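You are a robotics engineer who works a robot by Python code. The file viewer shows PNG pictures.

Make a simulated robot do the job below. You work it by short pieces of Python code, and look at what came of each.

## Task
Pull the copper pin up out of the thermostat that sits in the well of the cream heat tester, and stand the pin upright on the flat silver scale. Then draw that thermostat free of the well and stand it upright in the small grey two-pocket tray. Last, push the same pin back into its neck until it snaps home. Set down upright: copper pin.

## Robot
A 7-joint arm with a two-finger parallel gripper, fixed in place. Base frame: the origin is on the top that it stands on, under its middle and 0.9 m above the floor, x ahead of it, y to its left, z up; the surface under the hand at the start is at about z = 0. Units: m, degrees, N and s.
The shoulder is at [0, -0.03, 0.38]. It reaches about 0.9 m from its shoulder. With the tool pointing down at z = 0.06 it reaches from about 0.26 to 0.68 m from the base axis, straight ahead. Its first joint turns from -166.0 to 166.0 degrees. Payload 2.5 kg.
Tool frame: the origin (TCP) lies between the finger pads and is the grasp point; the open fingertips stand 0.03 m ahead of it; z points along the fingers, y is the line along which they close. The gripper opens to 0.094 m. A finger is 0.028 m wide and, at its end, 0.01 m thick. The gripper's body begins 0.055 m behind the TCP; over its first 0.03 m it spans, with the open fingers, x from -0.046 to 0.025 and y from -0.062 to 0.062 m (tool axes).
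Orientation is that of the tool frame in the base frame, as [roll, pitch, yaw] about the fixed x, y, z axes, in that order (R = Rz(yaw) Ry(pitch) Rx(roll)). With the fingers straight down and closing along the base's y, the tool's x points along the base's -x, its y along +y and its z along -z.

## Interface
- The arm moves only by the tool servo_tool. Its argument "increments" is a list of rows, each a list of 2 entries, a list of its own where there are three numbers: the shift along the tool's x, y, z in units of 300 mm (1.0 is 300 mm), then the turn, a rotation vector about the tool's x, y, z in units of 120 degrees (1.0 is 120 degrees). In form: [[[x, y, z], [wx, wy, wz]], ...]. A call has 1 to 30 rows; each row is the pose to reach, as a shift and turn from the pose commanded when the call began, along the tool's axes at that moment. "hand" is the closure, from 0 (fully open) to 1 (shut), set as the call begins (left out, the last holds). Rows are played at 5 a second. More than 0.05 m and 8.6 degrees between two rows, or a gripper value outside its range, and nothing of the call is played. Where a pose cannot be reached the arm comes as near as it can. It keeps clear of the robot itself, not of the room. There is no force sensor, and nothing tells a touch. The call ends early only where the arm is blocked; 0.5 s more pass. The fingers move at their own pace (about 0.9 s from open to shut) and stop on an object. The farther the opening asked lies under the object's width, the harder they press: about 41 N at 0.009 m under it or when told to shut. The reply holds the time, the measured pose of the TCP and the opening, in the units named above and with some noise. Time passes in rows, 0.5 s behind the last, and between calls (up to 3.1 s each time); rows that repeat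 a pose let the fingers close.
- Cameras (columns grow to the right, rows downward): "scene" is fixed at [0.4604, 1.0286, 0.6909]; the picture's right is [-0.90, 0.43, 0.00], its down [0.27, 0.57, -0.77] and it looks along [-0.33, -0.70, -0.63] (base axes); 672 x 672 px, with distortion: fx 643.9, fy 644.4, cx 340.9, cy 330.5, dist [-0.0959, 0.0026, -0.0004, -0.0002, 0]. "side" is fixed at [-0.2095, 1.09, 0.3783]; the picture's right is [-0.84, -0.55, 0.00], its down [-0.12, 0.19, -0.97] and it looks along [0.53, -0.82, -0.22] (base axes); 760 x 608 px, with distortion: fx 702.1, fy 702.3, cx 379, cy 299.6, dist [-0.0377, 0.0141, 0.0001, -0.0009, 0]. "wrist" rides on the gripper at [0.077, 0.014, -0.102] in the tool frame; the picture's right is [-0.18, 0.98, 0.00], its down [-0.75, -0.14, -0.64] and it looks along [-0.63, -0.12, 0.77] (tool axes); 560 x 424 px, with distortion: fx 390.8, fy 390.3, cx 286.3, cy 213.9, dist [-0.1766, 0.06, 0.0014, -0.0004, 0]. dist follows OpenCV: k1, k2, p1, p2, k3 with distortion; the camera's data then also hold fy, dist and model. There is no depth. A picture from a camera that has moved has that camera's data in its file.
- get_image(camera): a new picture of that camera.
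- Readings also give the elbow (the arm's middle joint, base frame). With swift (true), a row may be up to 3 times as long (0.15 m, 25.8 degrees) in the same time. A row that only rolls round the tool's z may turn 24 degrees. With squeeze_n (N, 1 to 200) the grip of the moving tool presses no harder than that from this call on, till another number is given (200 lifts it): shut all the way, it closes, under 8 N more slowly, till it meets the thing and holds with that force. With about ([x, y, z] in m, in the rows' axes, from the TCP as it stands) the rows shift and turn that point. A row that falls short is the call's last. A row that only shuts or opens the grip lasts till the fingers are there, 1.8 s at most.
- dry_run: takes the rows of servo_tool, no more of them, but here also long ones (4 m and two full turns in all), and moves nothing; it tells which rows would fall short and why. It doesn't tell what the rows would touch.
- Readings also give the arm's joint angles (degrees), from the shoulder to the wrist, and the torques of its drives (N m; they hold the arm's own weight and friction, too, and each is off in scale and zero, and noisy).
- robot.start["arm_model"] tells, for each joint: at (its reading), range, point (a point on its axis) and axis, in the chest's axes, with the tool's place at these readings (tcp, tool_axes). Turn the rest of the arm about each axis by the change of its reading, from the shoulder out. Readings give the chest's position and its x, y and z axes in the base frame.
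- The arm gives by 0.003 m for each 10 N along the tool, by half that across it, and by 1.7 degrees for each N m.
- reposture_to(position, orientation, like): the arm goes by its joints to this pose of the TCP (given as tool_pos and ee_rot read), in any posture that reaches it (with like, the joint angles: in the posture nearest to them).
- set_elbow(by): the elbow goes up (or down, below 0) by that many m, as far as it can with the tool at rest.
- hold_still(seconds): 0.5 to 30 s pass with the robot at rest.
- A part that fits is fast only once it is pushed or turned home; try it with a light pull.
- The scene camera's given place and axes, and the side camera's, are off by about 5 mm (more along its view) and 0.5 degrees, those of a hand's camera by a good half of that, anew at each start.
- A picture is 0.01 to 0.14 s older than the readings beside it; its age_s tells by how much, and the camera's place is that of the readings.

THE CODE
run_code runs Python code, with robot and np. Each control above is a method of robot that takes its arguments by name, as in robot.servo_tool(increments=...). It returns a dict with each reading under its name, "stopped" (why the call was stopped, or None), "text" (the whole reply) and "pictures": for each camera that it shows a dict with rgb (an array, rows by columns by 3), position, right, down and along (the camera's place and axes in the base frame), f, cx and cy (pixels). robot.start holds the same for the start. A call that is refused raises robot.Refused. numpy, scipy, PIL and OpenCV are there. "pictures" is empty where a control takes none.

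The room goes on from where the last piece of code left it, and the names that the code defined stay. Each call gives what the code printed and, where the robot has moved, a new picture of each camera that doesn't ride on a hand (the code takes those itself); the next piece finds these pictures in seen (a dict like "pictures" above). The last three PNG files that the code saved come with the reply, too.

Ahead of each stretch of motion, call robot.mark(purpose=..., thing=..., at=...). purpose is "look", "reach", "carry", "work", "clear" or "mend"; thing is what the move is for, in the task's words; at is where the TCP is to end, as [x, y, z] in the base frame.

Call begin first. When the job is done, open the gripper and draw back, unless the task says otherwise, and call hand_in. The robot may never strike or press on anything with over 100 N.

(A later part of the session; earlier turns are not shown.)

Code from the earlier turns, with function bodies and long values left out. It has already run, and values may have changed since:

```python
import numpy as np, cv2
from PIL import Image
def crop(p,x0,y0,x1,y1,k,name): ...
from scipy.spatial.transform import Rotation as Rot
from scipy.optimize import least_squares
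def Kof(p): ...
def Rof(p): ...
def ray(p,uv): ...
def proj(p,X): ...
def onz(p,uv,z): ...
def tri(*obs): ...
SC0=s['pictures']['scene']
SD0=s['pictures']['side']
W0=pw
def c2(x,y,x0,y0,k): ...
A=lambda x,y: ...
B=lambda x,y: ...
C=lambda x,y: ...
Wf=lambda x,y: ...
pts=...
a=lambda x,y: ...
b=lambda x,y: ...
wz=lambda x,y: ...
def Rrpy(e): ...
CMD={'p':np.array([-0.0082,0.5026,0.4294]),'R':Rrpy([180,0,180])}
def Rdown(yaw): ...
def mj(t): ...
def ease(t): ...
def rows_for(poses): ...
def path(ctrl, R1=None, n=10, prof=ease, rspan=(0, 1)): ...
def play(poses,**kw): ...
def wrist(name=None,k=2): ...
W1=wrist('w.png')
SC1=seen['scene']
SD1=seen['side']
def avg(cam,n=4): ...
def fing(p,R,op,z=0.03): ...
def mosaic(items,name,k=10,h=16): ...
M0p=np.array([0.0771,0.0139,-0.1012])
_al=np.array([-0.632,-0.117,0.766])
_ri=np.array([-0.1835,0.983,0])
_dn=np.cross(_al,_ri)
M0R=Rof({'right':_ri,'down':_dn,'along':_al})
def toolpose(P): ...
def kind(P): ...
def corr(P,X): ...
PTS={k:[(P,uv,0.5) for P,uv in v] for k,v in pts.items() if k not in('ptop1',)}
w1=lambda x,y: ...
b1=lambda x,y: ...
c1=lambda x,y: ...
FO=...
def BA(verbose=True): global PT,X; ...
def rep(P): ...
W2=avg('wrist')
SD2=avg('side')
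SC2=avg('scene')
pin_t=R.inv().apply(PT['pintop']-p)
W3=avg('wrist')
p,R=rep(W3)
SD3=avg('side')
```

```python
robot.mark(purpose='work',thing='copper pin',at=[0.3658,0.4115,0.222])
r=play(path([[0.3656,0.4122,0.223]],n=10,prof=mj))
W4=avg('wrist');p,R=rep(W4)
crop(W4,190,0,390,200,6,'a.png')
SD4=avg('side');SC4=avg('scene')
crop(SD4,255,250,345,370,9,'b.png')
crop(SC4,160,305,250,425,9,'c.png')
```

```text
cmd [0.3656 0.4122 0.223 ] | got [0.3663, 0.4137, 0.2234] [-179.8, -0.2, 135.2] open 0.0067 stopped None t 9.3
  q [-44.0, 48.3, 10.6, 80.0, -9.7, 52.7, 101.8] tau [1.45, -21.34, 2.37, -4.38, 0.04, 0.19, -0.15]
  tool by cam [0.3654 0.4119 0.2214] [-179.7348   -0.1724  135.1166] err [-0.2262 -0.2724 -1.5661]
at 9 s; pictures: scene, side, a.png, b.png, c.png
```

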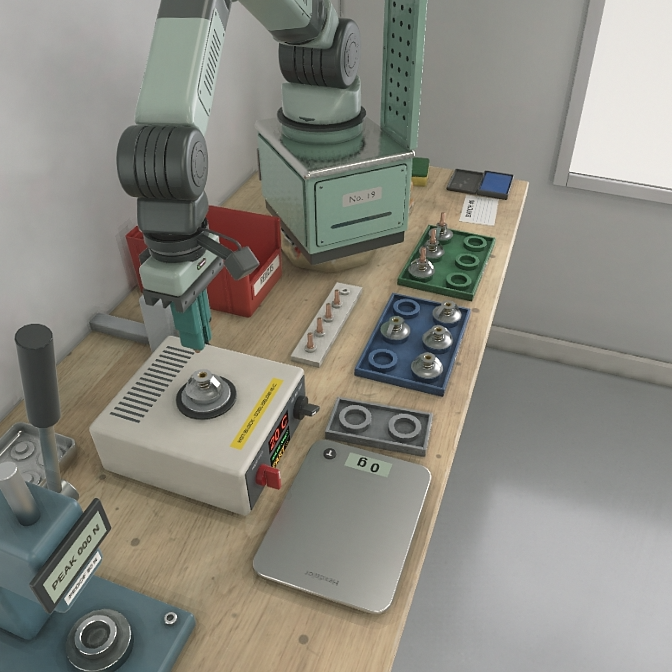

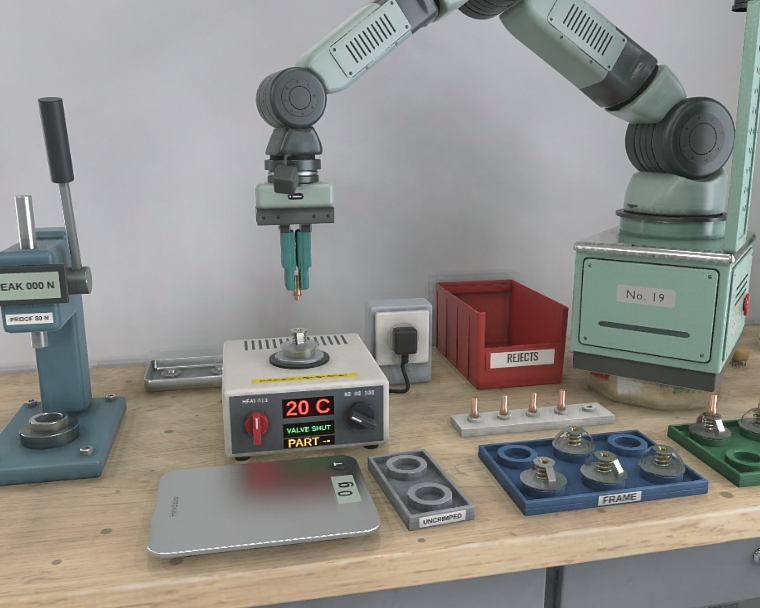

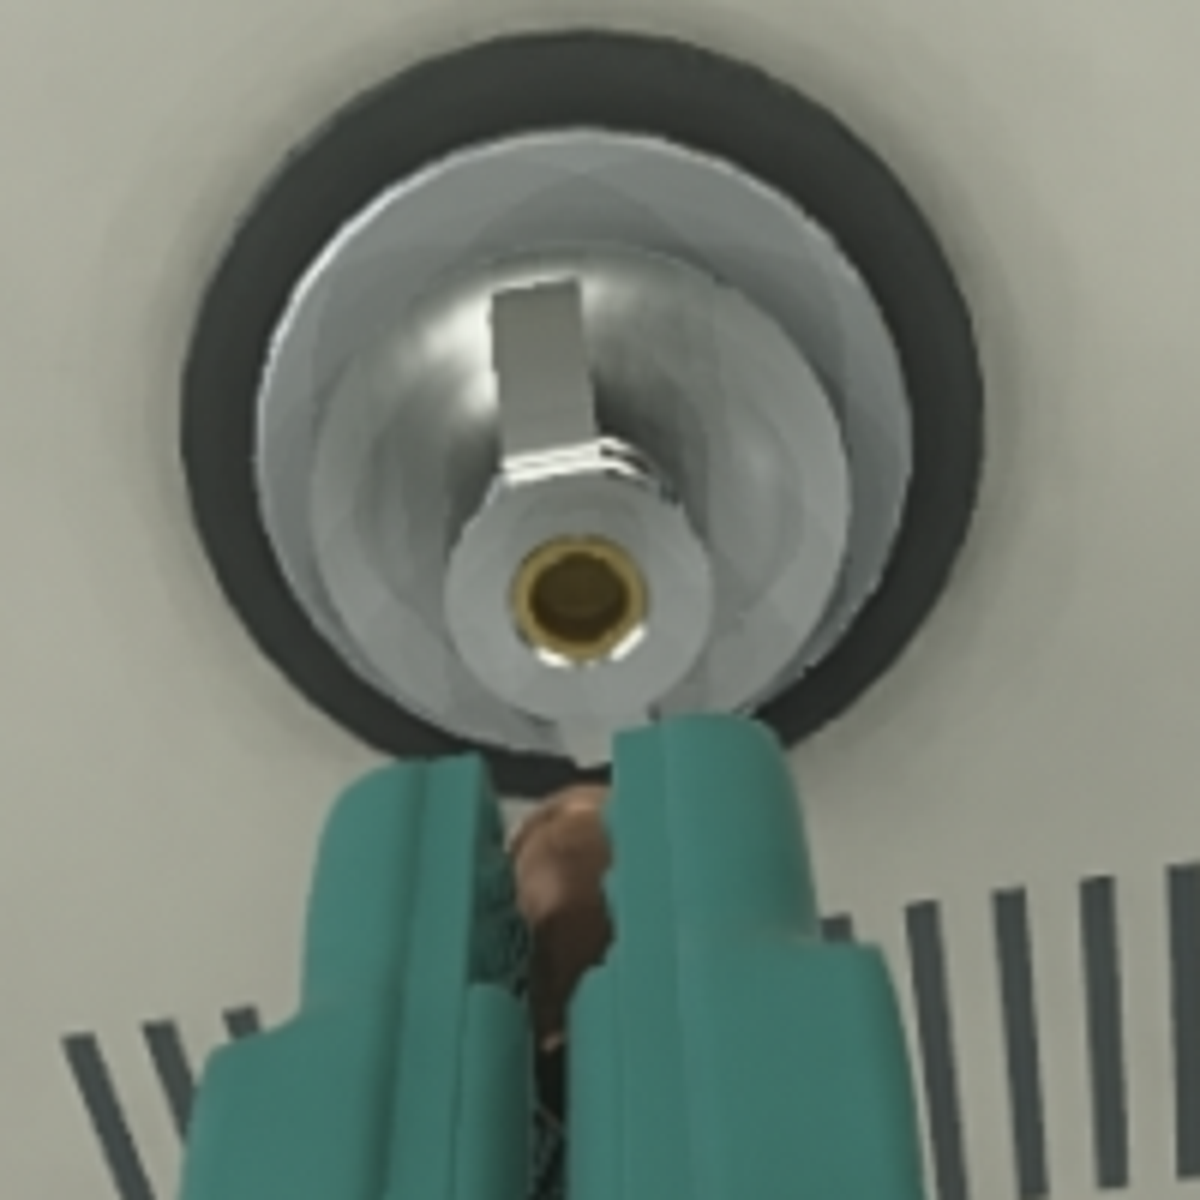

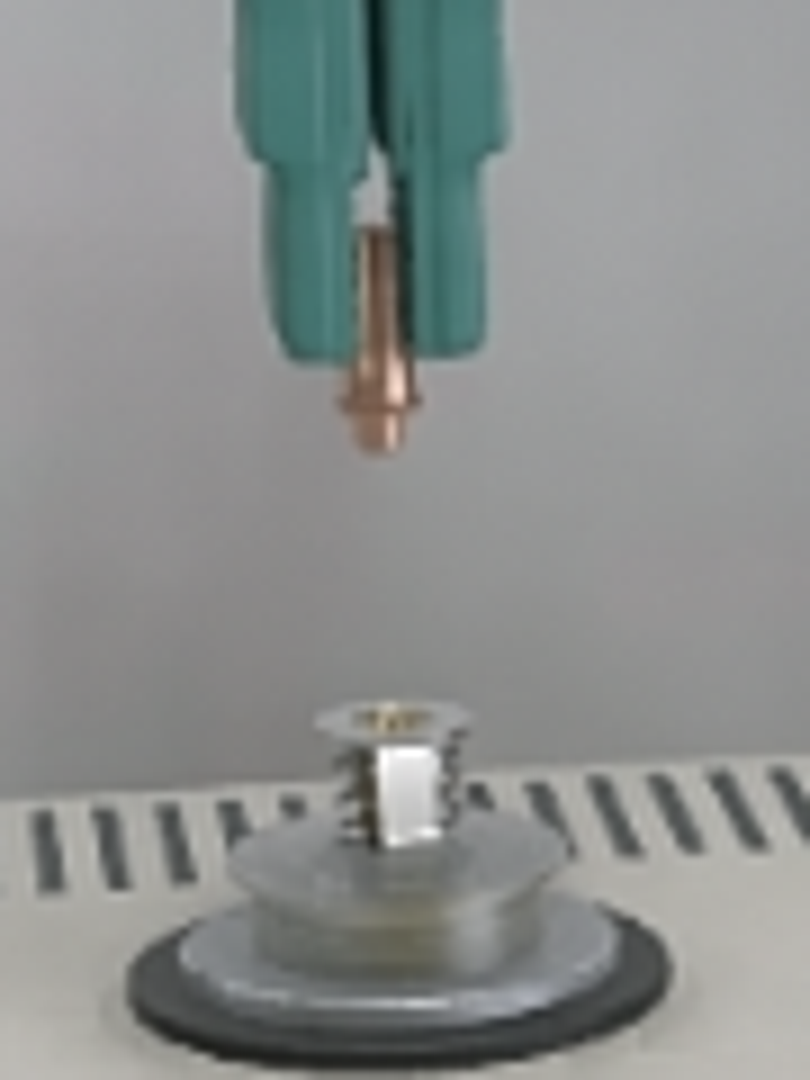

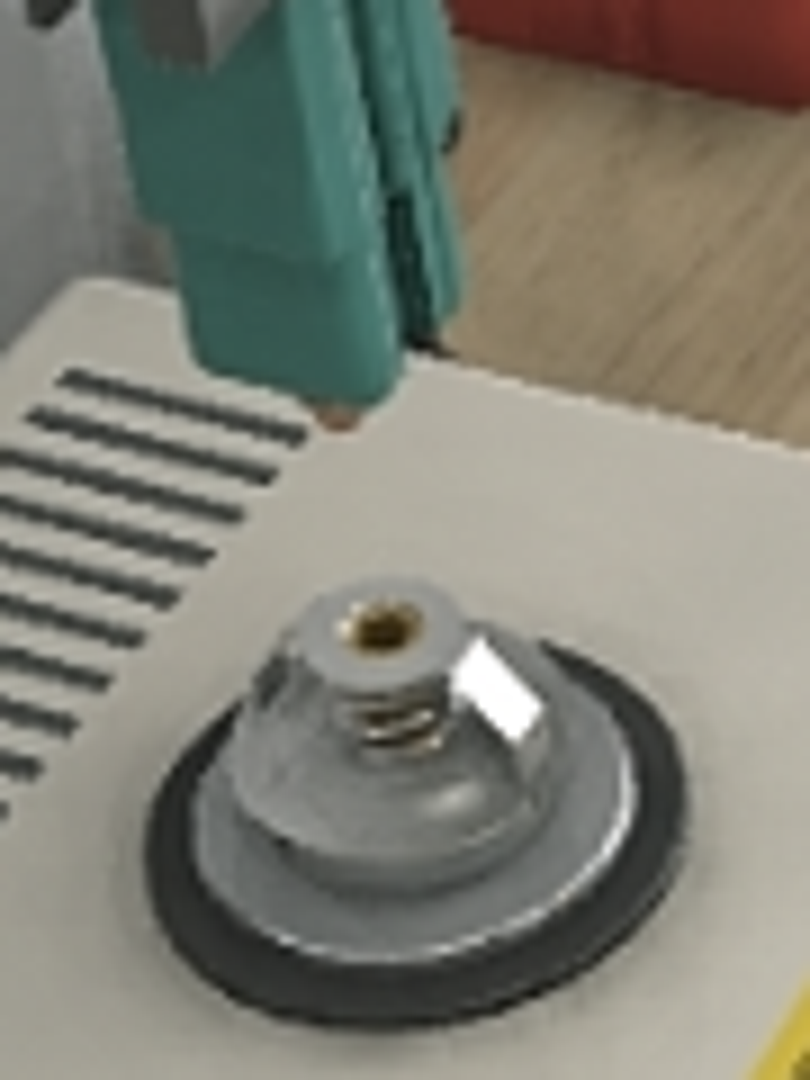

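```python
PTS['pintop'].append((W2,c2(611,693,190,60,6),0.4))
PTS['neck']=[(W4,c2(579,598,190,0,6),0.3),(SD4,c2(393,718,255,250,9),0.3),(SC4,c2(383,630,160,305,9),0.3)]
FO+=[(W2,c2(724,350,190,60,6),W2,.0210,1,1,.4),(W2,c2(368,413,190,60,6),W2,.0210,1,-1,.4),(W4,c2(611,733,190,0,6),W4,.0067,1,1,.4),(W4,c2(483,751,190,0,6),W4,.0067,1,-1,.4),
(SD2,c2(332,484,255,270,9),W2,.021,1,1,.4),(SD2,c2(487,474,255,270,9),W2,.021,1,-1,.5)]
BA()
p,R=toolpose(W4)
def ontoolplane(P,uv,p,R,ax,val):
    o,d=ray(corr(P,X),uv); o=R.inv().apply(o-p); d=R.inv().apply(d); return o+d*(val-o[ax])/d[ax]
for n,uv in (('top',(376,229)),('collar',(381,402)),('bottom',(381,452))): print(n,ontoolplane(SD4,c2(*uv,255,250,9),p,R,0,0.0005))
crop(SC4,310,435,410,490,10,'a.png');crop(SD4,315,450,375,515,12,'b.png');crop(W0,305,105,375,170,12,'c.png')
```

```text
cam 0 [-4.218  -3.1369 -5.1593] [-0.0918 -0.2284  0.139 ]
cam 1 [-1.2449 -1.5826 -4.8143] [ 0.1951  0.1773 -0.0305]
cam 2 [-0.2358 -0.9255 -1.964 ] [ 0.0299 -0.0914 -0.0452]
finger [0.0138 0.0008]
pocketA [0.1699 0.4598 0.0157] [-0.4 -0.4] [0.  0.1] [ 0.4 -0.3]
pocketB [0.1138 0.5054 0.0161] [-0.3 -0.3] [0.  0.1] [ 0.2 -0.1]
blue1 [0.0739 0.366  0.0164] [ 0.1 -0.1] [0.  0.1] [0.  0.2]
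blue2 [-0.0282  0.2647  0.0178] [0.2 0.1] [-0.2  0. ] [-0.2 -0. ]
neck1 [0.0233 0.4164 0.0405] [ 0.3 -0. ] [-0.2  0.1] [-0.2  0.1]
neck2 [0.0235 0.315  0.0406] [0.  0.1] [-0.  -0.1] [-0.1 -0. ]
neck3 [-0.0278  0.3655  0.0403] [-0.1 -0. ] [-0.3 -0. ] [-0.1 -0.4]
hole [0.0478 0.1704 0.0148] [-0.3  0.1] [ 0.2 -0.2] [ 0.2 -0.1]
tc1 [0.2184 0.4671 0.014 ] [0.8 0.1] [-0.4  0. ] [-0.9  0.3]
tc2 [0.1084 0.555  0.0144] [0.  0.2] [ 0.4 -0. ] [0.1 0.3]
tc3 [0.0633 0.5013 0.0148] [ 0.4 -0. ] [0.2 0.2] [-0.   0.8]
tc4 [0.174  0.4125 0.0143] [ 0.  -0.1] [0.  0.1] [0.1 0.1]
tare [0.2319 0.5072 0.0171] [-0.1  0. ] [-0.1 -0.1] [-0.1 -0.3]
pintop [0.3661 0.4113 0.1623] [ 0.1 -0.4] [-0.3 -0.1] [-0.4  0.1] [-0.4  0.4]
strut_knee [0.3497 0.428  0.1226] [-0.6  1.5] [-0.3 -0.7] [0.7 1. ] [ 1.5 -0.6]
strut_top [0.3568 0.4203 0.1329] [-0.4 -0.3] [-0.3  0.1] [-0.2  0.1] [-0.2  0.4]
neck [0.3656 0.4103 0.134 ] [ 0.2 -0. ] [0.5 0.1] [-0.  -0.2]
[ 0.2 -0.1] [-0.1 -0.2] [-0.1  0.2] [-0.3 -1.2] [-0.7  0. ] [ 0.4 -0.1] [0.4 1.3] [-0.3 -0. ] [ 0.2 -0.3] [0.  0.2] [ 0. -0.] [-0.3  0.1] [ 0.3 -0.8] [ 0.5 -0.4] [ 0.3 -0.6] [0.1 0.1] [0.3 0.4] [ 0.2 -0.1] [ 0.1 -0.3] [-0.4  0.4] [-0.3  0.7] [-0.   0.8]
top [0.0005 0.0004 0.0143]
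collar [0.0005 0.0005 0.0396]
bottom [0.0005 0.0007 0.047 ]
at 9 s; pictures: a.png, b.png, c.png
```

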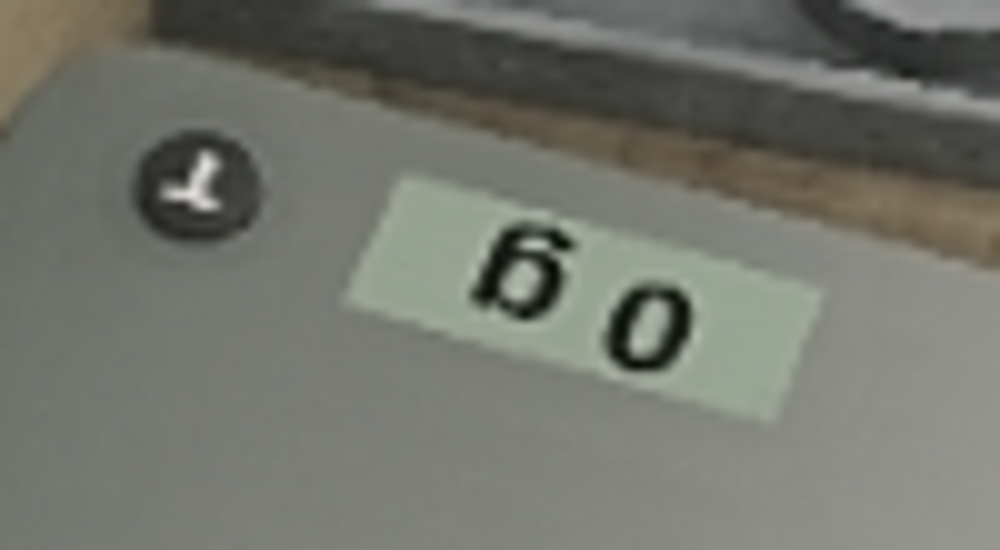

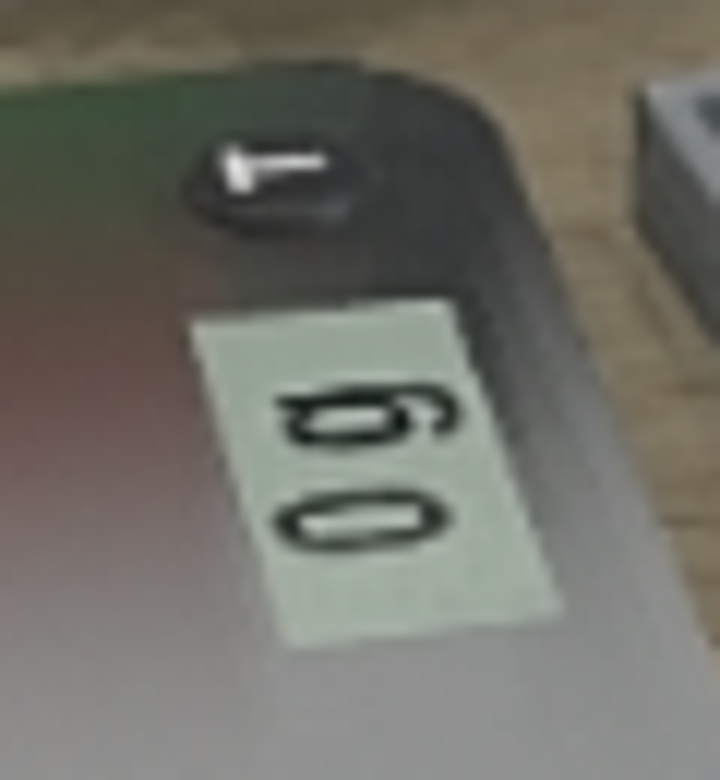

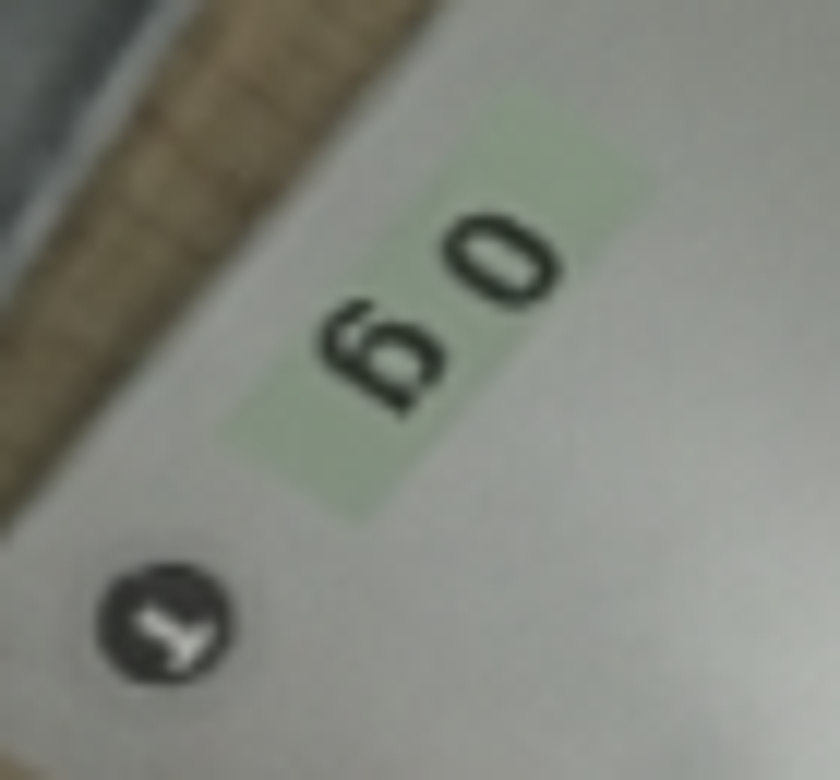

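```python
for i,(u1,u2,u3) in enumerate(zip([(400,173),(826,287),(778,425),(340,303)],[(455,297),(566,613),(286,650),(190,320)],[(218,432),(520,80),(655,178),(358,527)])):
    PTS['disp%d'%i]=[(SC4,c2(*u1,310,435,10),.3),(SD4,c2(*u2,315,450,12),.3),(W0,c2(*u3,305,105,12),.4)]
PTS.pop('strut_knee');
def key(P): return tuple(np.round(P['position'],5))
DW={}
def wfix(P,d):
    q=dict(P); p,R=toolpose(P); Rd=Rot.from_rotvec(d[3:]); q['position']=p+d[:3]+Rd.apply(np.array(P['position'])-p)
    q['right'],q['down'],q['along']=Rd.apply(Rof(P)); return q
def cam(P):
    if kind(P)==2 and key(P) in DW: P=wfix(P,DW[key(P)])
    return corr(P,X)
def tp(P): return toolpose(wfix(P,DW[key(P)]) if key(P) in DW else P)
def BA(show=None,sp=.0005,sr=.1):
    global X,PT,DW
    names=list(PTS); ws=sorted({key(P) for k in names for P,_,_ in PTS[k] if kind(P)==2}|{key(f[2]) for f in FO}); n=len(names)
    x0=np.r_[np.zeros(18),0.014,0,np.concatenate([tri(*[(P,uv) for P,uv,_ in PTS[k]])[0] for k in names]),np.zeros(6*len(ws))]
    def res(x,det=False):
        out=[];D={};cache={};dw={k:x[20+3*n+6*i:26+3*n+6*i] for i,k in enumerate(ws)}
        def cc(P):
            k=key(P)
            if k not in cache: cache[k]=corr(wfix(P,dw[k]) if kind(P)==2 else P,x)
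            return cache[k]
        def tt(P):
            k=('t',key(P))
            if k not in cache: cache[k]=toolpose(wfix(P,dw[key(P)]))
            return cache[k]
        for i,k in enumerate(names):
            D[k]=[]
            for P,uv,sg in PTS[k]:
                e=proj(cc(P),x[20+3*i:23+3*i])-np.array(uv); out+=list(e/sg); D[k].append(e.round(1))
        D['F']=[]
        for P,uv,Wp,op,sx,sy,sg in FO:
            p,R=tt(Wp); e=proj(cc(P),p+R.apply([sx*x[18],sy*(op/2+x[19]),0.03]))-np.array(uv); out+=list(e/sg); D['F'].append(e.round(1))
        for j,(a_,b_) in enumerate([(.005,.5),(.005,.5),(.003,.3)]):
            out+=list(x[6*j:6*j+3]/a_)+list(np.degrees(x[6*j+3:6*j+6])/b_)
        for k in ws: out+=list(dw[k][:3]/sp)+list(np.degrees(dw[k][3:])/sr)
        out+=[(x[18]-.014)/.0007,x[19]/.0005]
        return (D,dw) if det else np.array(out)
    sol=least_squares(res,x0,x_scale=0.003,loss='soft_l1',f_scale=2,max_nfev=12); X=sol.x
    PT={k:X[20+3*i:23+3*i] for i,k in enumerate(names)}; D,DW=res(X,True)
    for j in range(3): print('cam',j,X[6*j:6*j+3]*1000,np.degrees(X[6*j+3:6*j+6]))
    for k in ws: print('  dw',np.array(k),(DW[k][:3]*1000).round(2),np.degrees(DW[k][3:]).round(2))
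    for k in (show or names): print(k,PT[k],*D[k])
    print(*D['F'])
import time;t=time.time()
BA(['pintop','neck','pocketA','pocketB','tare','disp0','disp1','disp2','disp3']);print(time.time()-t)
def intool(P,uv,Wp,ax,val):
    p,R=tp(Wp);o,d=ray(cam(P),uv); o=R.inv().apply(o-p); d=R.inv().apply(d); return o+d*(val-o[ax])/d[ax]
for n,uv in (('top',(376,229)),('collar',(381,402)),('bottom',(381,452))): print(n,intool(SD4,c2(*uv,255,250,9),W4,0,0.0005))
for uv in [(316,442),(433,463),(388,614),(252,574)]: print(onz(cam(SC0),uv,0.015))
```

```text
cam 0 [-1.7384 -2.5457 -2.6285] [-0.1305 -0.0439  0.0635]
cam 1 [-1.7557  0.477  -2.9825] [ 0.0731  0.1289 -0.0261]
cam 2 [ 0.0919 -1.039  -1.8467] [0.0568 0.0225 0.021 ]
  dw [-0.0854  0.5157  0.5299] [ 0.23  0.04 -0.92] [-0.01 -0.04  0.01]
  dw [0.3198 0.4768 0.3262] [-0.3  -0.15 -0.59] [-0.01  0.02 -0.  ]
  dw [0.3211 0.4763 0.3228] [ 0.06  0.2  -0.07] [ 0.01  0.   -0.  ]
  dw [0.3217 0.4737 0.2768] [-0.65 -0.23  0.42] [-0.    0.01  0.  ]
pintop [0.3655 0.4111 0.1623] [-0.1 -0. ] [-0.2 -0.1] [-0.2  0.1] [-0.1 -0.1]
neck [0.3655 0.4104 0.1341] [ 0. -0.] [0.2 0. ] [-0. -0.]
pocketA [0.1702 0.459  0.0155] [-0.4 -0.3] [0.1 0.1] [ 0.4 -0.3]
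pocketB [0.1142 0.5045 0.0157] [-0.2 -0.2] [0.1 0.1] [ 0.2 -0.1]
tare [0.232  0.5064 0.0169] [-0.   0.1] [-0.  -0.2] [-0.  -0.3]
disp0 [0.2056 0.5159 0.0165] [ 0.2 -0.1] [-0.3  0. ] [-0.6 -0. ]
disp1 [0.1634 0.5584 0.0171] [-0.1 -0. ] [-0.1 -0.1] [-0.  -0.5]
disp2 [0.1802 0.5751 0.0162] [-0.5  0. ] [ 0.3 -0. ] [ 1.2 -0.2]
disp3 [0.2229 0.5326 0.0165] [-0. -0.] [0.1 0.1] [0.1 0.2]
[0.3 0. ] [-0.1 -0.3] [-0.   0.2] [-0.2 -1.1] [-0.7  0.1] [ 0.4 -0.2] [0.5 1.3] [-0.2 -0.2] [ 0.2 -0.4] [ 0.1 -0.1] [-0.  -0.2] [-0.2 -0.2] [ 0.2 -0.5] [ 0.4 -0.1] [ 0.2 -0.2] [0.1 0.4] [0.3 0.4] [ 0.2 -0.1] [ 0.1 -0.3] [-0.4  0.4] [-0.2  0.3] [0.1 0.4]
18.798829793930054
top [ 0.0005 -0.0003  0.0144]
collar [ 0.0005 -0.0002  0.0397]
bottom [0.0005 0.0001 0.047 ]
[0.2396 0.4791 0.015 ]
[0.1126 0.5804 0.015 ]
[0.2683 0.7417 0.015 ]
[0.3873 0.6319 0.015 ]
at 9 s; pictures: none, as the robot has not moved
```

```python
print('red knob',tri((cam(SC0),(272,478)),(cam(SD0),(256,427))))
robot.mark(purpose='carry',thing='copper pin',at=[0.25,0.60,0.063])
ps=path([[0.30,0.52,0.235],[0.25,0.60,0.22],[0.25,0.60,0.14],[0.25,0.60,0.069]],n=15)
r=play(ps)
W5=avg('wrist');p,R=rep(W5)
Image.fromarray(W5['rgb']).resize((1120,848),Image.BICUBIC).save('a.png')
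SD5=avg('side');SC5=avg('scene')
print(proj(cam(SD5),[0.25,0.6,0.016]),proj(cam(SC5),[0.25,0.6,0.016]))
crop(SD5,230,440,370,530,8,'b.png')
crop(SC5,300,440,400,550,8,'c.png')
```

```text
red knob (array([0.3247, 0.5399, 0.0528]), [array([ 0. , -0.3]), array([-0.3,  0.3])])
cmd [0.25  0.6   0.069] | got [0.2498, 0.6003, 0.068] [-179.8, -0.2, 135.2] open 0.0067 stopped None t 12.8
  q [-66.5, 85.9, 8.0, 28.2, -8.5, 66.4, 115.3] tau [1.11, -25.71, 2.05, -4.35, 0.06, 0.16, -0.14]
  tool by cam [0.2494 0.6003 0.0682] [-179.7169   -0.2398  135.158 ] err [-0.5867  0.3212 -0.7519]
[270.5517 495.3033] [347.1732 510.632 ]
at 13 s; pictures: scene, side, a.png, b.png, c.png
```

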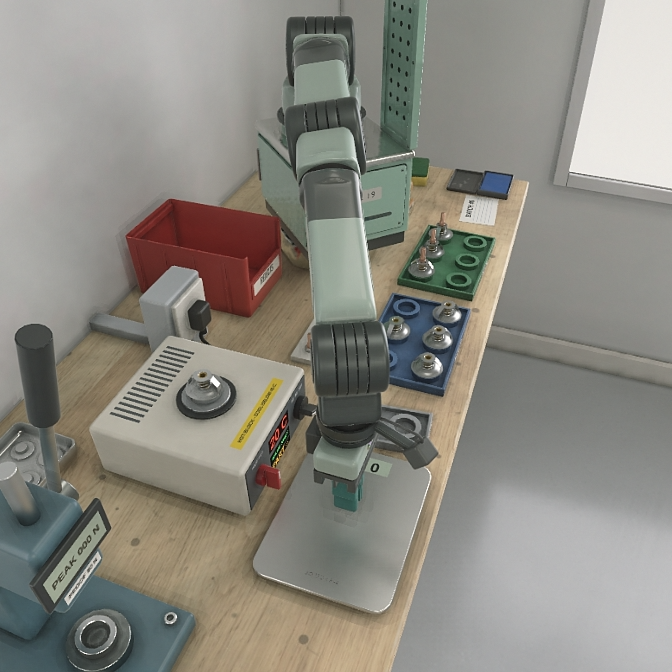

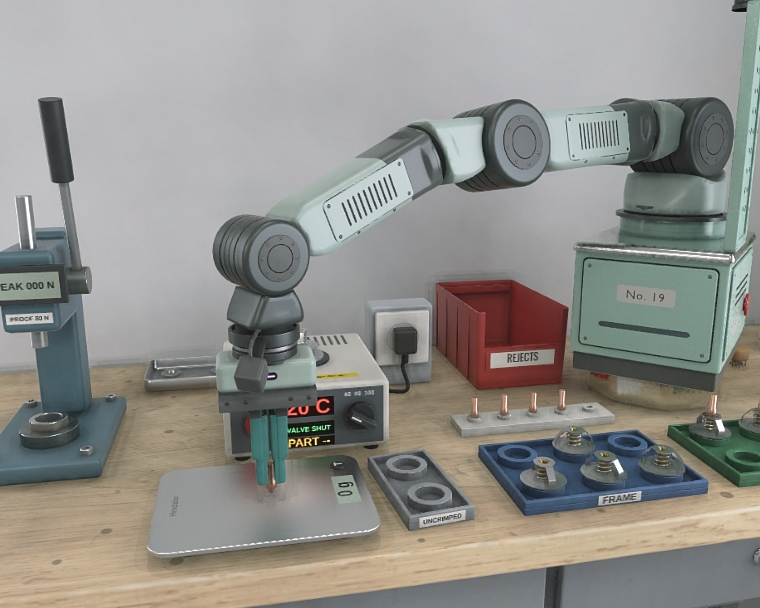

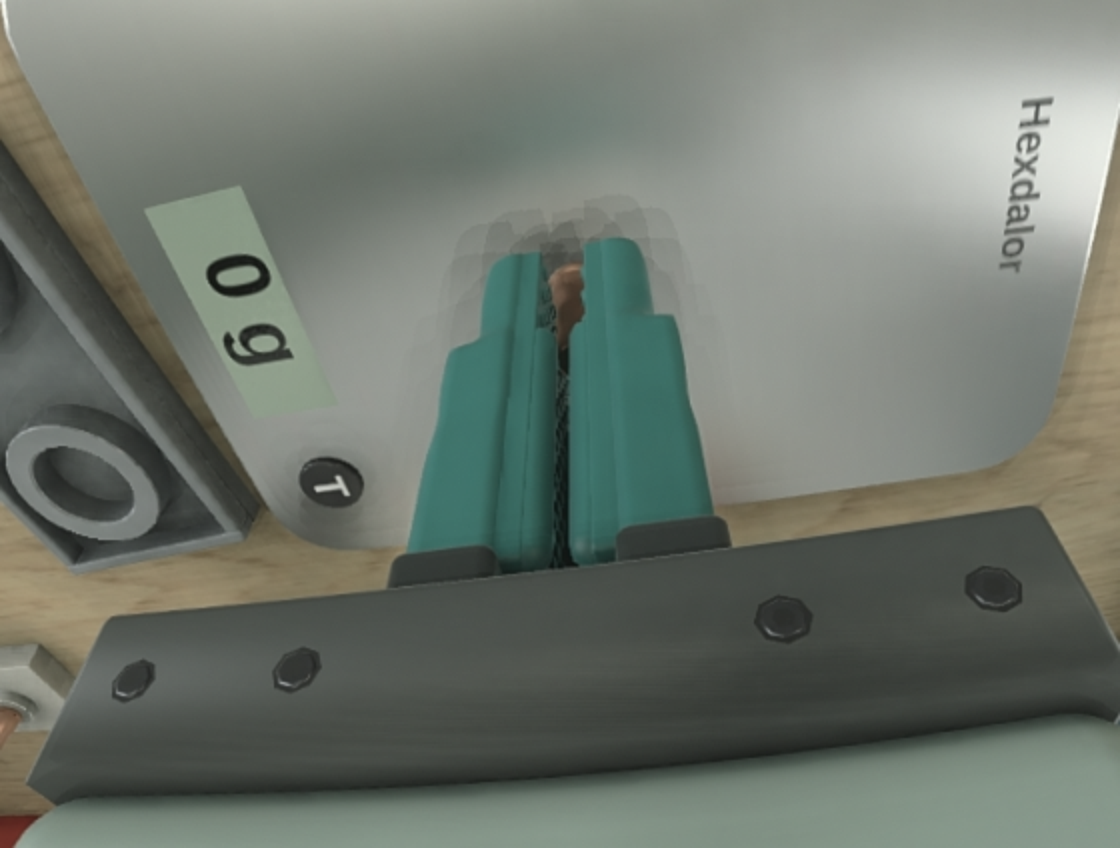

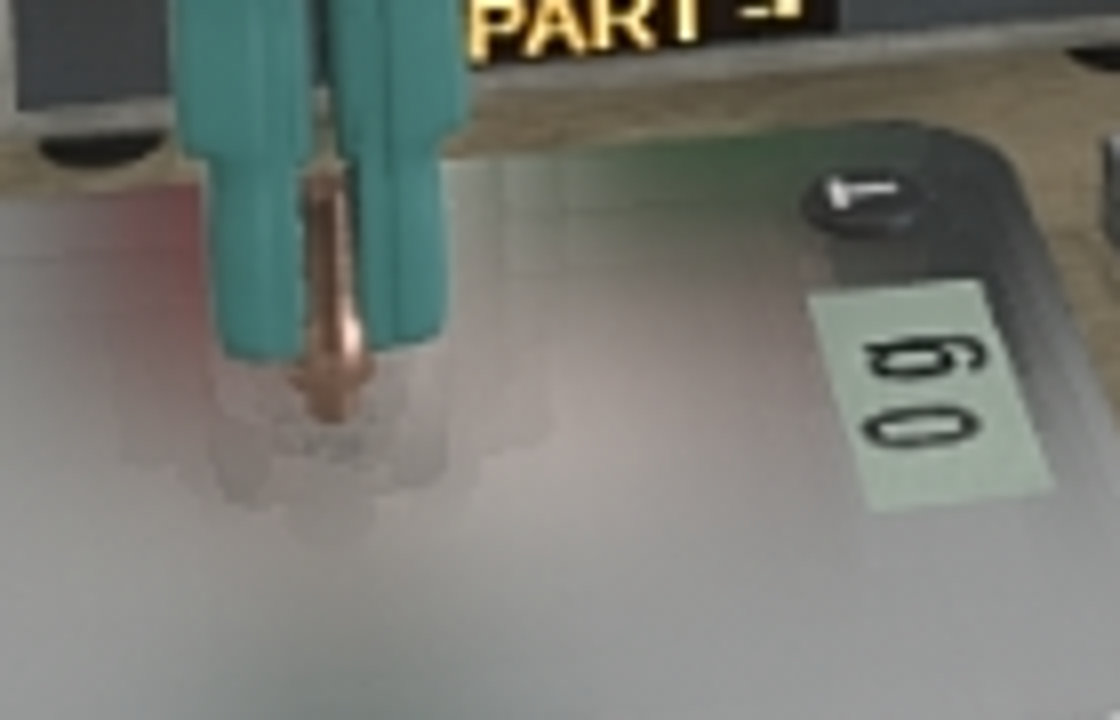

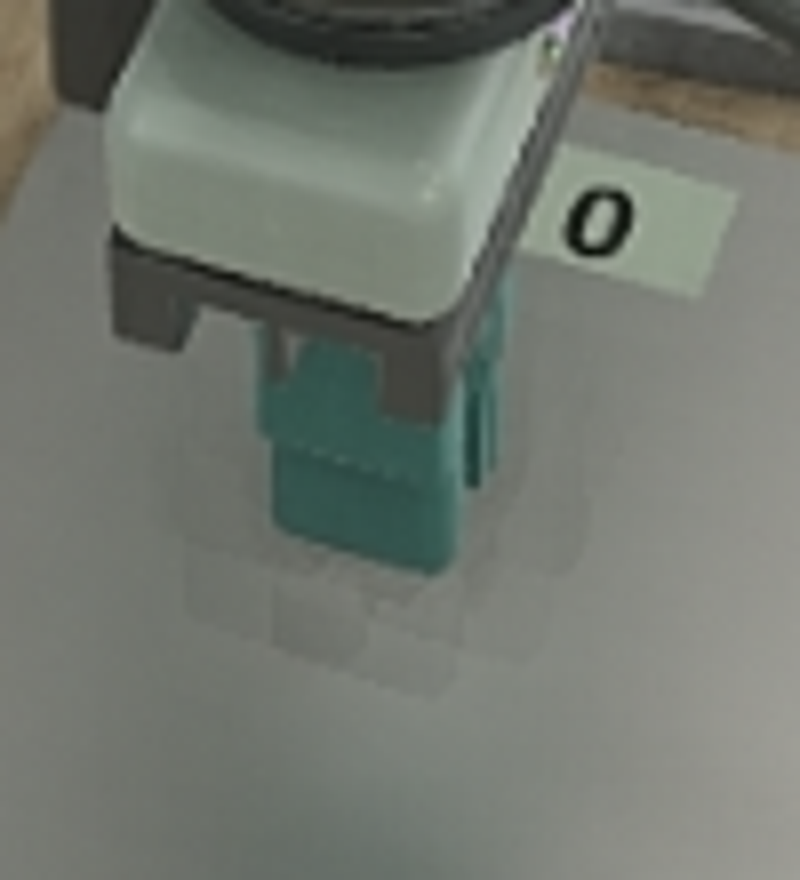

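```python
w5=lambda x,y:(W5,c2(x,y,0,0,2))
for k,uv in (('disp1',(144.5,209.5)),('disp2',(241,185)),('disp3',(337,405)),('disp0',(253,419))): PTS[k].append((*w5(*uv),.5))
PTS['pocketA'].append((*w5(82,481),1.5))
FO+=[(SD5,c2(303,360,230,440,8),W5,.0067,1,1,.5)]
BA(['pintop','neck','pocketA','pocketB','tare','disp0','disp1','disp2','disp3'])
p,R=tp(W5); foot=p+R.apply([0.0005,0,0.047]); print('foot',foot,(proj(cam(SD5),foot)-[230,440]+.5)*8-.5)
zpl=np.mean([PT['disp%d'%i][2] for i in range(4)]); gap=foot[2]-zpl; print('gap',gap)
```

```text
cam 0 [-1.9223 -2.7484 -2.9186] [-0.1271 -0.0536  0.0543]
cam 1 [-1.8662 -0.0898 -3.1314] [ 0.0905  0.1253 -0.0606]
cam 2 [ 0.0672 -1.0586 -1.8311] [0.0667 0.0063 0.0392]
  dw [-0.0854  0.5157  0.5299] [ 0.2   0.06 -0.68] [-0.   -0.05  0.  ]
  dw [0.2052 0.6646 0.1697] [ 0.01 -0.08 -0.66] [-0.    0.01  0.04]
  dw [0.3198 0.4768 0.3262] [-0.22 -0.14 -0.33] [-0.02  0.02 -0.  ]
  dw [0.3211 0.4763 0.3228] [ 0.16  0.21 -0.04] [ 0.01 -0.    0.  ]
  dw [0.3217 0.4737 0.2768] [-0.54 -0.25  0.65] [-0.    0.01  0.  ]
pintop [0.3656 0.4112 0.1627] [-0.1 -0. ] [-0.3 -0.1] [-0.2  0.1] [-0.1 -0.1]
neck [0.3655 0.4105 0.1345] [ 0. -0.] [0.1 0. ] [-0. -0.]
pocketA [0.1702 0.4593 0.0158] [-0.2 -0.3] [0.2 0.2] [ 0.5 -0.4] [0.8 1.7]
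pocketB [0.1144 0.5046 0.0159] [-0.3 -0.2] [0.1 0.1] [ 0.2 -0. ]
tare [0.2322 0.5064 0.0172] [-0.1  0.1] [-0.  -0.1] [-0.  -0.3]
disp0 [0.2058 0.5158 0.0169] [ 0.1 -0.2] [-0.2 -0.1] [-0.7  0.1] [ 0.1 -0.4]
disp1 [0.1636 0.5586 0.0173] [-0.1  0.1] [-0.2  0. ] [ 0.  -0.4] [-0.2  0.1]
disp2 [0.1804 0.5753 0.0165] [-0.4  0.1] [0.2 0. ] [ 1.3 -0.1] [-0.1  0.1]
disp3 [0.2228 0.5327 0.0169] [ 0.1 -0.1] [0.2 0.1] [0.2 0.1] [0.4 0.1]
[0.3 0.1] [-0.1 -0.4] [-0.1  0.1] [-0.2 -1. ] [-0.7  0.1] [ 0.4 -0.2] [0.4 1.3] [-0.2 -0.1] [ 0.2 -0.3] [ 0.1 -0.1] [ 0.  -0.2] [-0.2 -0.2] [ 0.2 -0.4] [ 0.4 -0.1] [ 0.2 -0.2] [0.1 0.4] [0.3 0.4] [ 0.2 -0.1] [ 0.  -0.3] [-0.4  0.3] [-0.2  0.4] [0.1 0.5] [-0.3 -1. ]
foot [0.2488 0.6006 0.0206] [332.513  420.9974]
gap 0.0036946168681534393
at 13 s; pictures: none, as the robot has not moved
```

```python
robot.mark(purpose='carry',thing='copper pin',at=[0.25,0.60,0.0635])
r=play(path([[0.25,0.60,0.0647]],n=4))
W6=avg('wrist');p,R=rep(W6)
Image.fromarray(W6['rgb']).resize((1120,848),Image.BICUBIC).save('a.png')
SD6=avg('side')
crop(SD6,230,440,370,530,8,'b.png')
```

```text
cmd [0.25   0.6    0.0647] | got [0.2488, 0.5995, 0.0637] [-179.8, -0.2, 135.2] open 0.0067 stopped None t 13.9
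  q [-66.5, 86.2, 8.0, 28.2, -8.5, 66.0, 115.3] tau [0.55, -24.4, 1.83, -4.99, 0.03, 0.17, -0.11]
  tool by cam [0.2496 0.5995 0.0626] [-179.7585   -0.2893  135.1101] err [-0.3507 -0.5018 -2.1285]
at 14 s; pictures: scene, side, a.png, b.png
```

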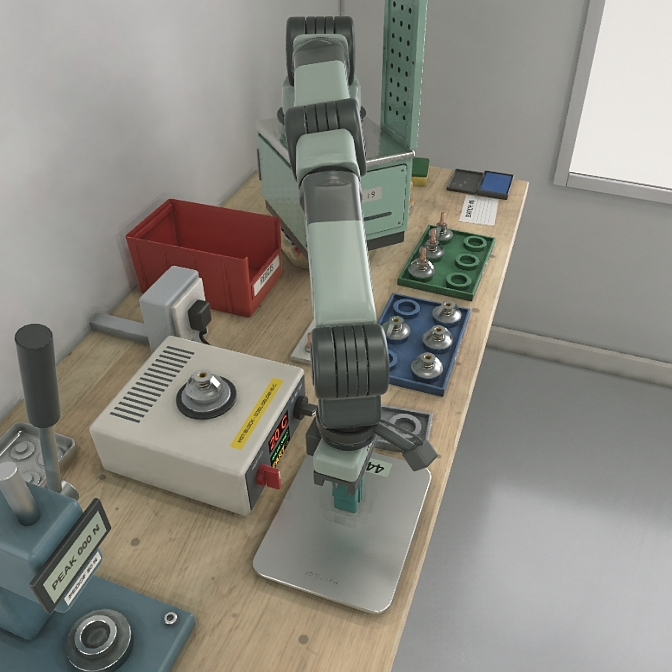

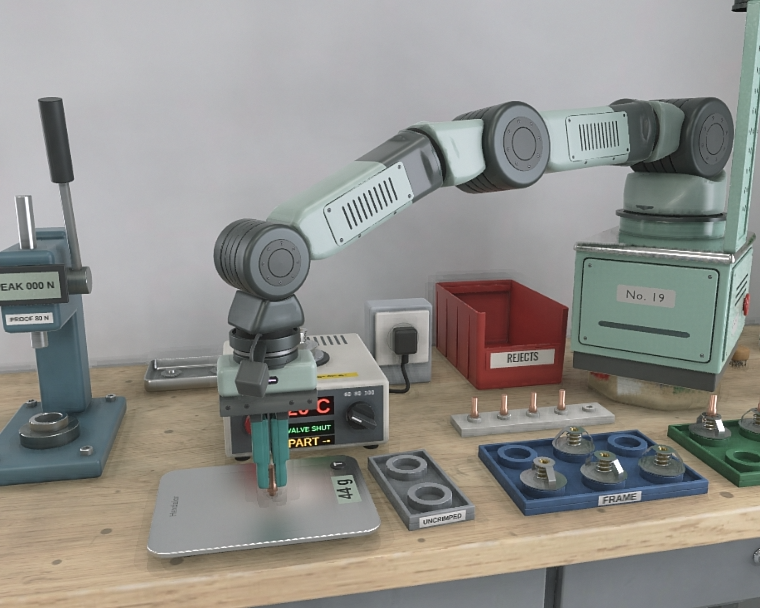

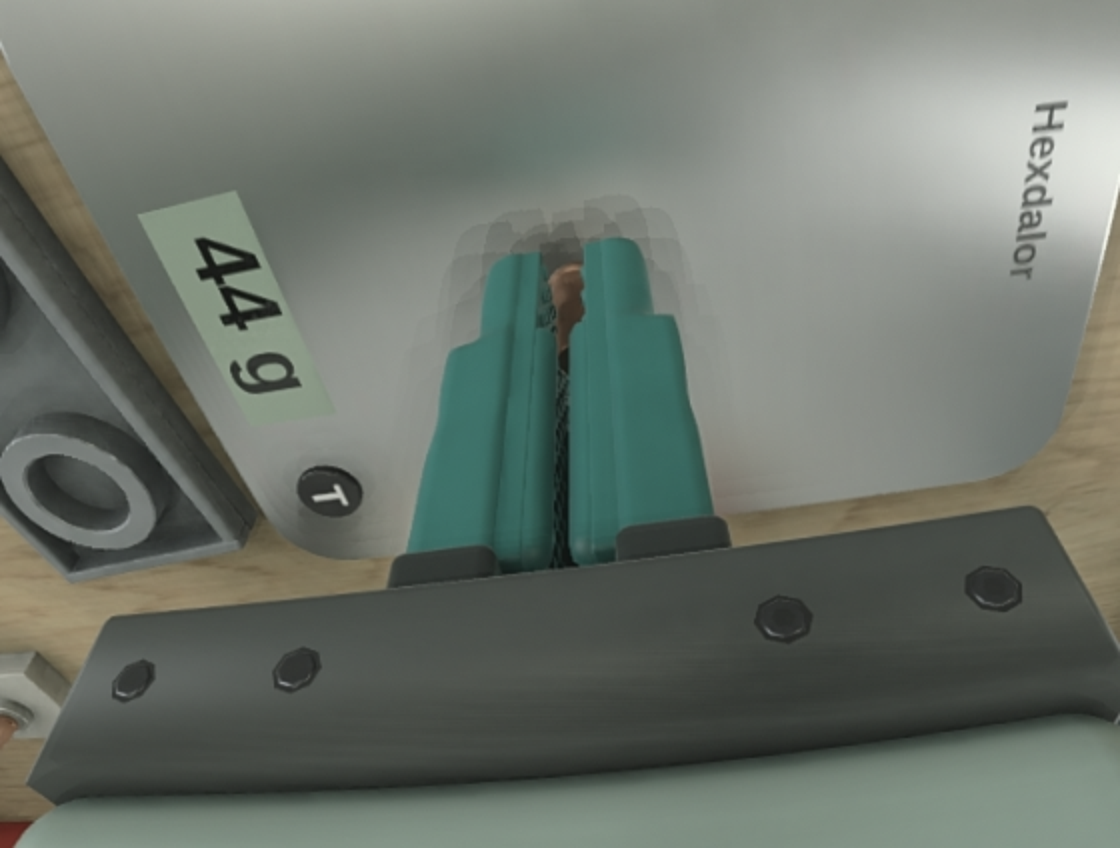

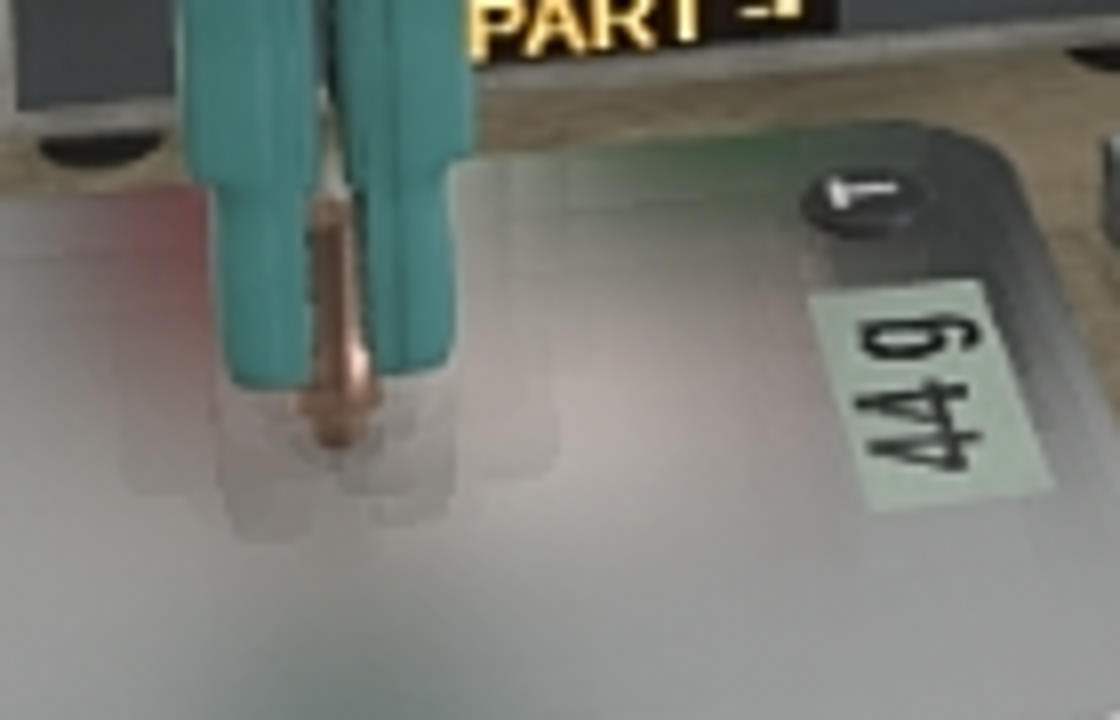

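```python
robot.mark(purpose='clear',thing='copper pin',at=[0.25,0.60,0.0635])
r=play([(CMD['p'],CMD['R'])],hand=0.6)
PINCMD=CMD['p'].copy()
W7=avg('wrist');p,R=rep(W7)
Image.fromarray(W7['rgb']).resize((1120,848),Image.BICUBIC).save('a.png')
SD7=avg('side')
crop(SD7,230,440,370,530,8,'b.png')
```

```text
cmd [0.25   0.6    0.0647] | got [0.2487, 0.5995, 0.0636] [-179.8, -0.1, 135.2] open 0.0376 stopped None t 14.7
  q [-66.5, 86.2, 7.9, 28.1, -8.5, 66.0, 115.3] tau [1.11, -24.97, 1.95, -5.09, 0.05, 0.25, -0.16]
  tool by cam [0.2497 0.5995 0.0624] [-179.7514   -0.2779  135.1074] err [-0.3483 -0.5269 -2.3116]
at 15 s; pictures: scene, side, a.png, b.png
```

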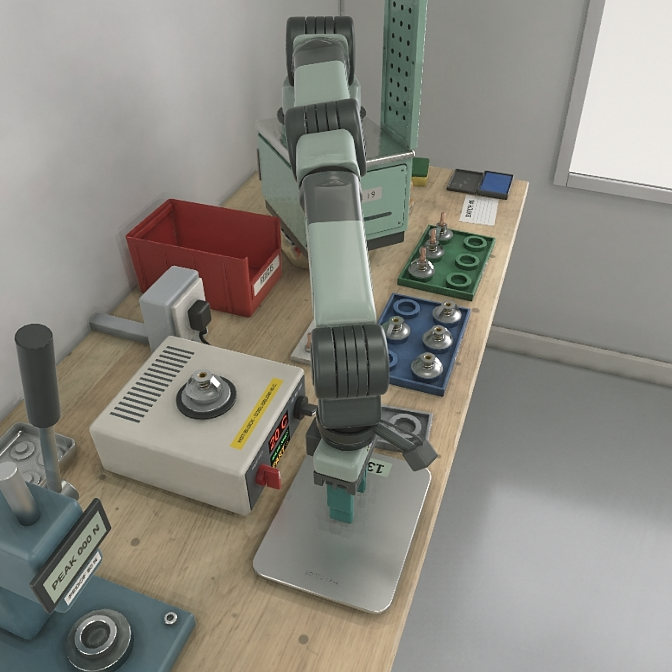

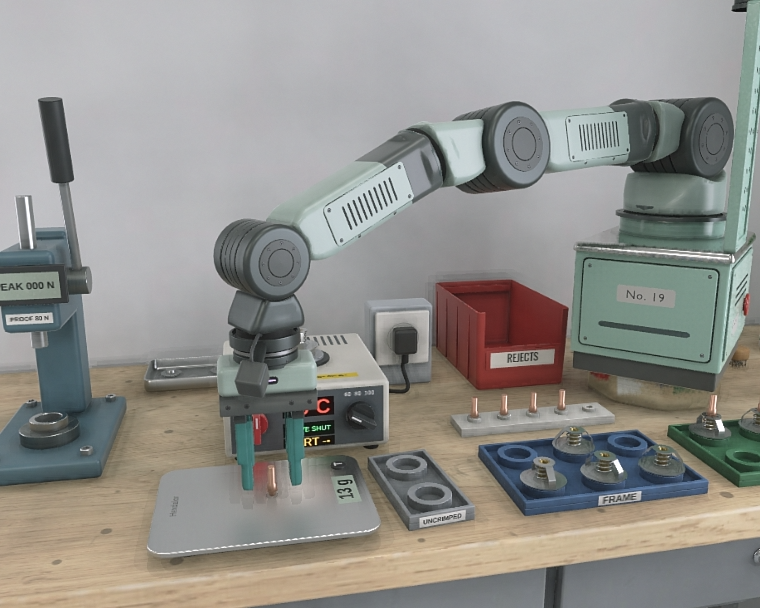

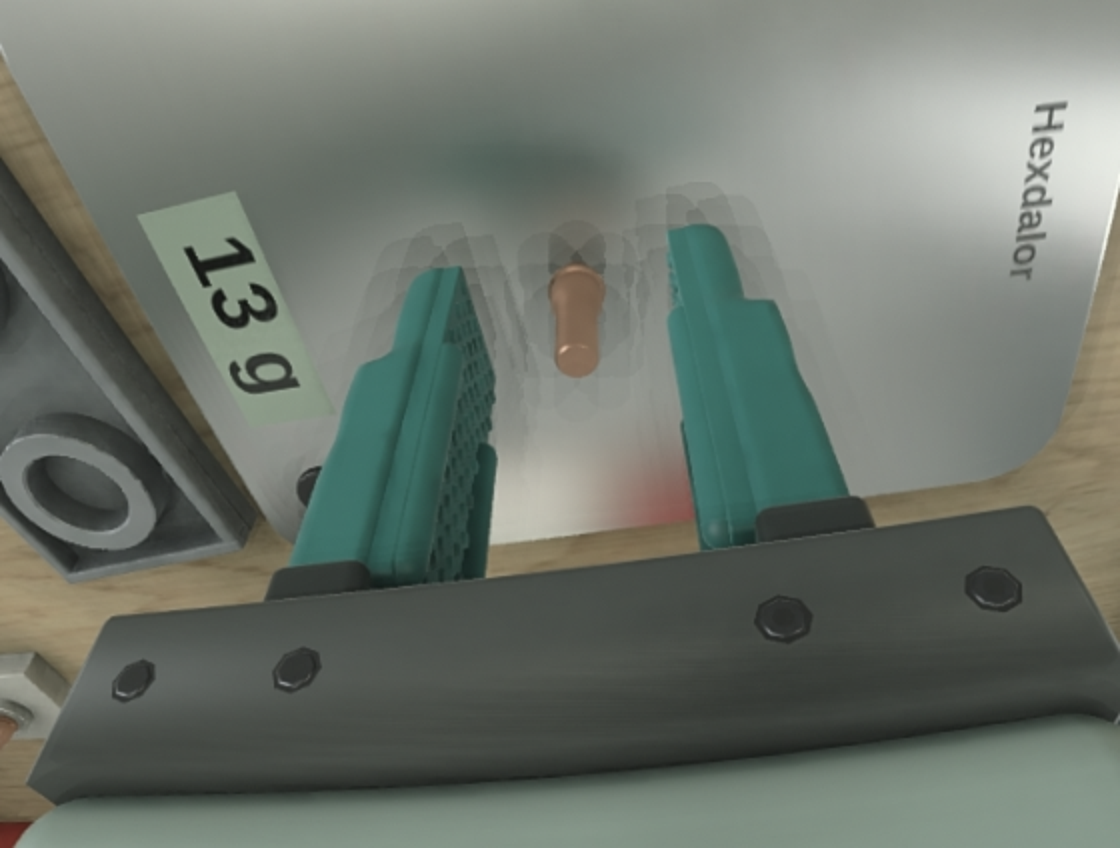

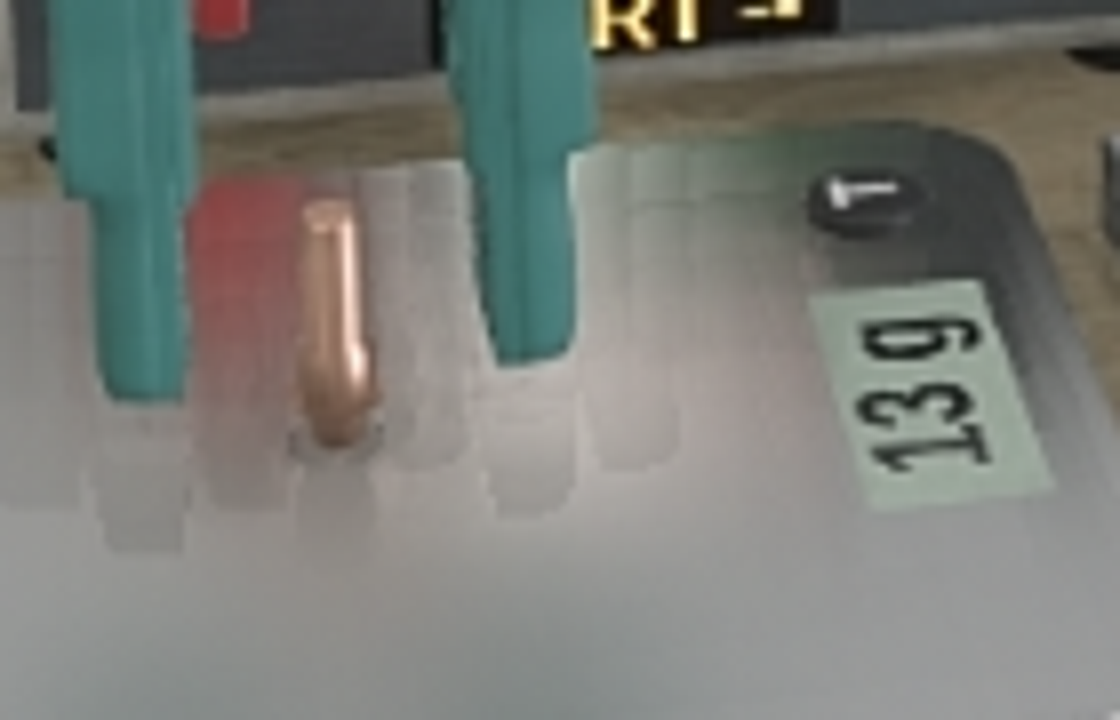

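```python
T=[0.3656,0.4111]
ps=path([[0.25,0.60,0.15],[0.25,0.60,0.20],[0.25,0.60,0.23],[*T,0.25],[*T,0.23],[*T,0.20],[*T,0.1515]],n=18)
for q,_ in ps: print(q,round(np.linalg.norm(q[:2]-T),4),round(np.linalg.norm(q[:2]-[.25,.6]),4))
```

```text
[0.25   0.6    0.0676] 0.2215 0.0
[0.25   0.6    0.0763] 0.2215 0.0
[0.25   0.6    0.0906] 0.2214 0.0
[0.2502 0.5997 0.1099] 0.2212 0.0003
[0.251  0.5984 0.1336] 0.2196 0.0019
[0.2543 0.593  0.1604] 0.2133 0.0082
[0.2628 0.579  0.1858] 0.1969 0.0246
[0.2766 0.5565 0.2044] 0.1704 0.051
[0.293  0.5298 0.2164] 0.1392 0.0823
[0.3101 0.5018 0.2233] 0.1064 0.1151
[0.327  0.4742 0.2258] 0.074 0.1475
[0.3428 0.4483 0.2237] 0.0436 0.1778
[0.3563 0.4263 0.2147] 0.0178 0.2037
[0.3638 0.414  0.1963] 0.0034 0.2181
[0.3654 0.4114 0.1774] 0.0003 0.2212
[0.3656 0.4111 0.1631] 0.0 0.2215
[0.3656 0.4111 0.1544] 0.0 0.2215
[0.3656 0.4111 0.1515] 0.0 0.2215
at 15 s; pictures: none, as the robot has not moved
```

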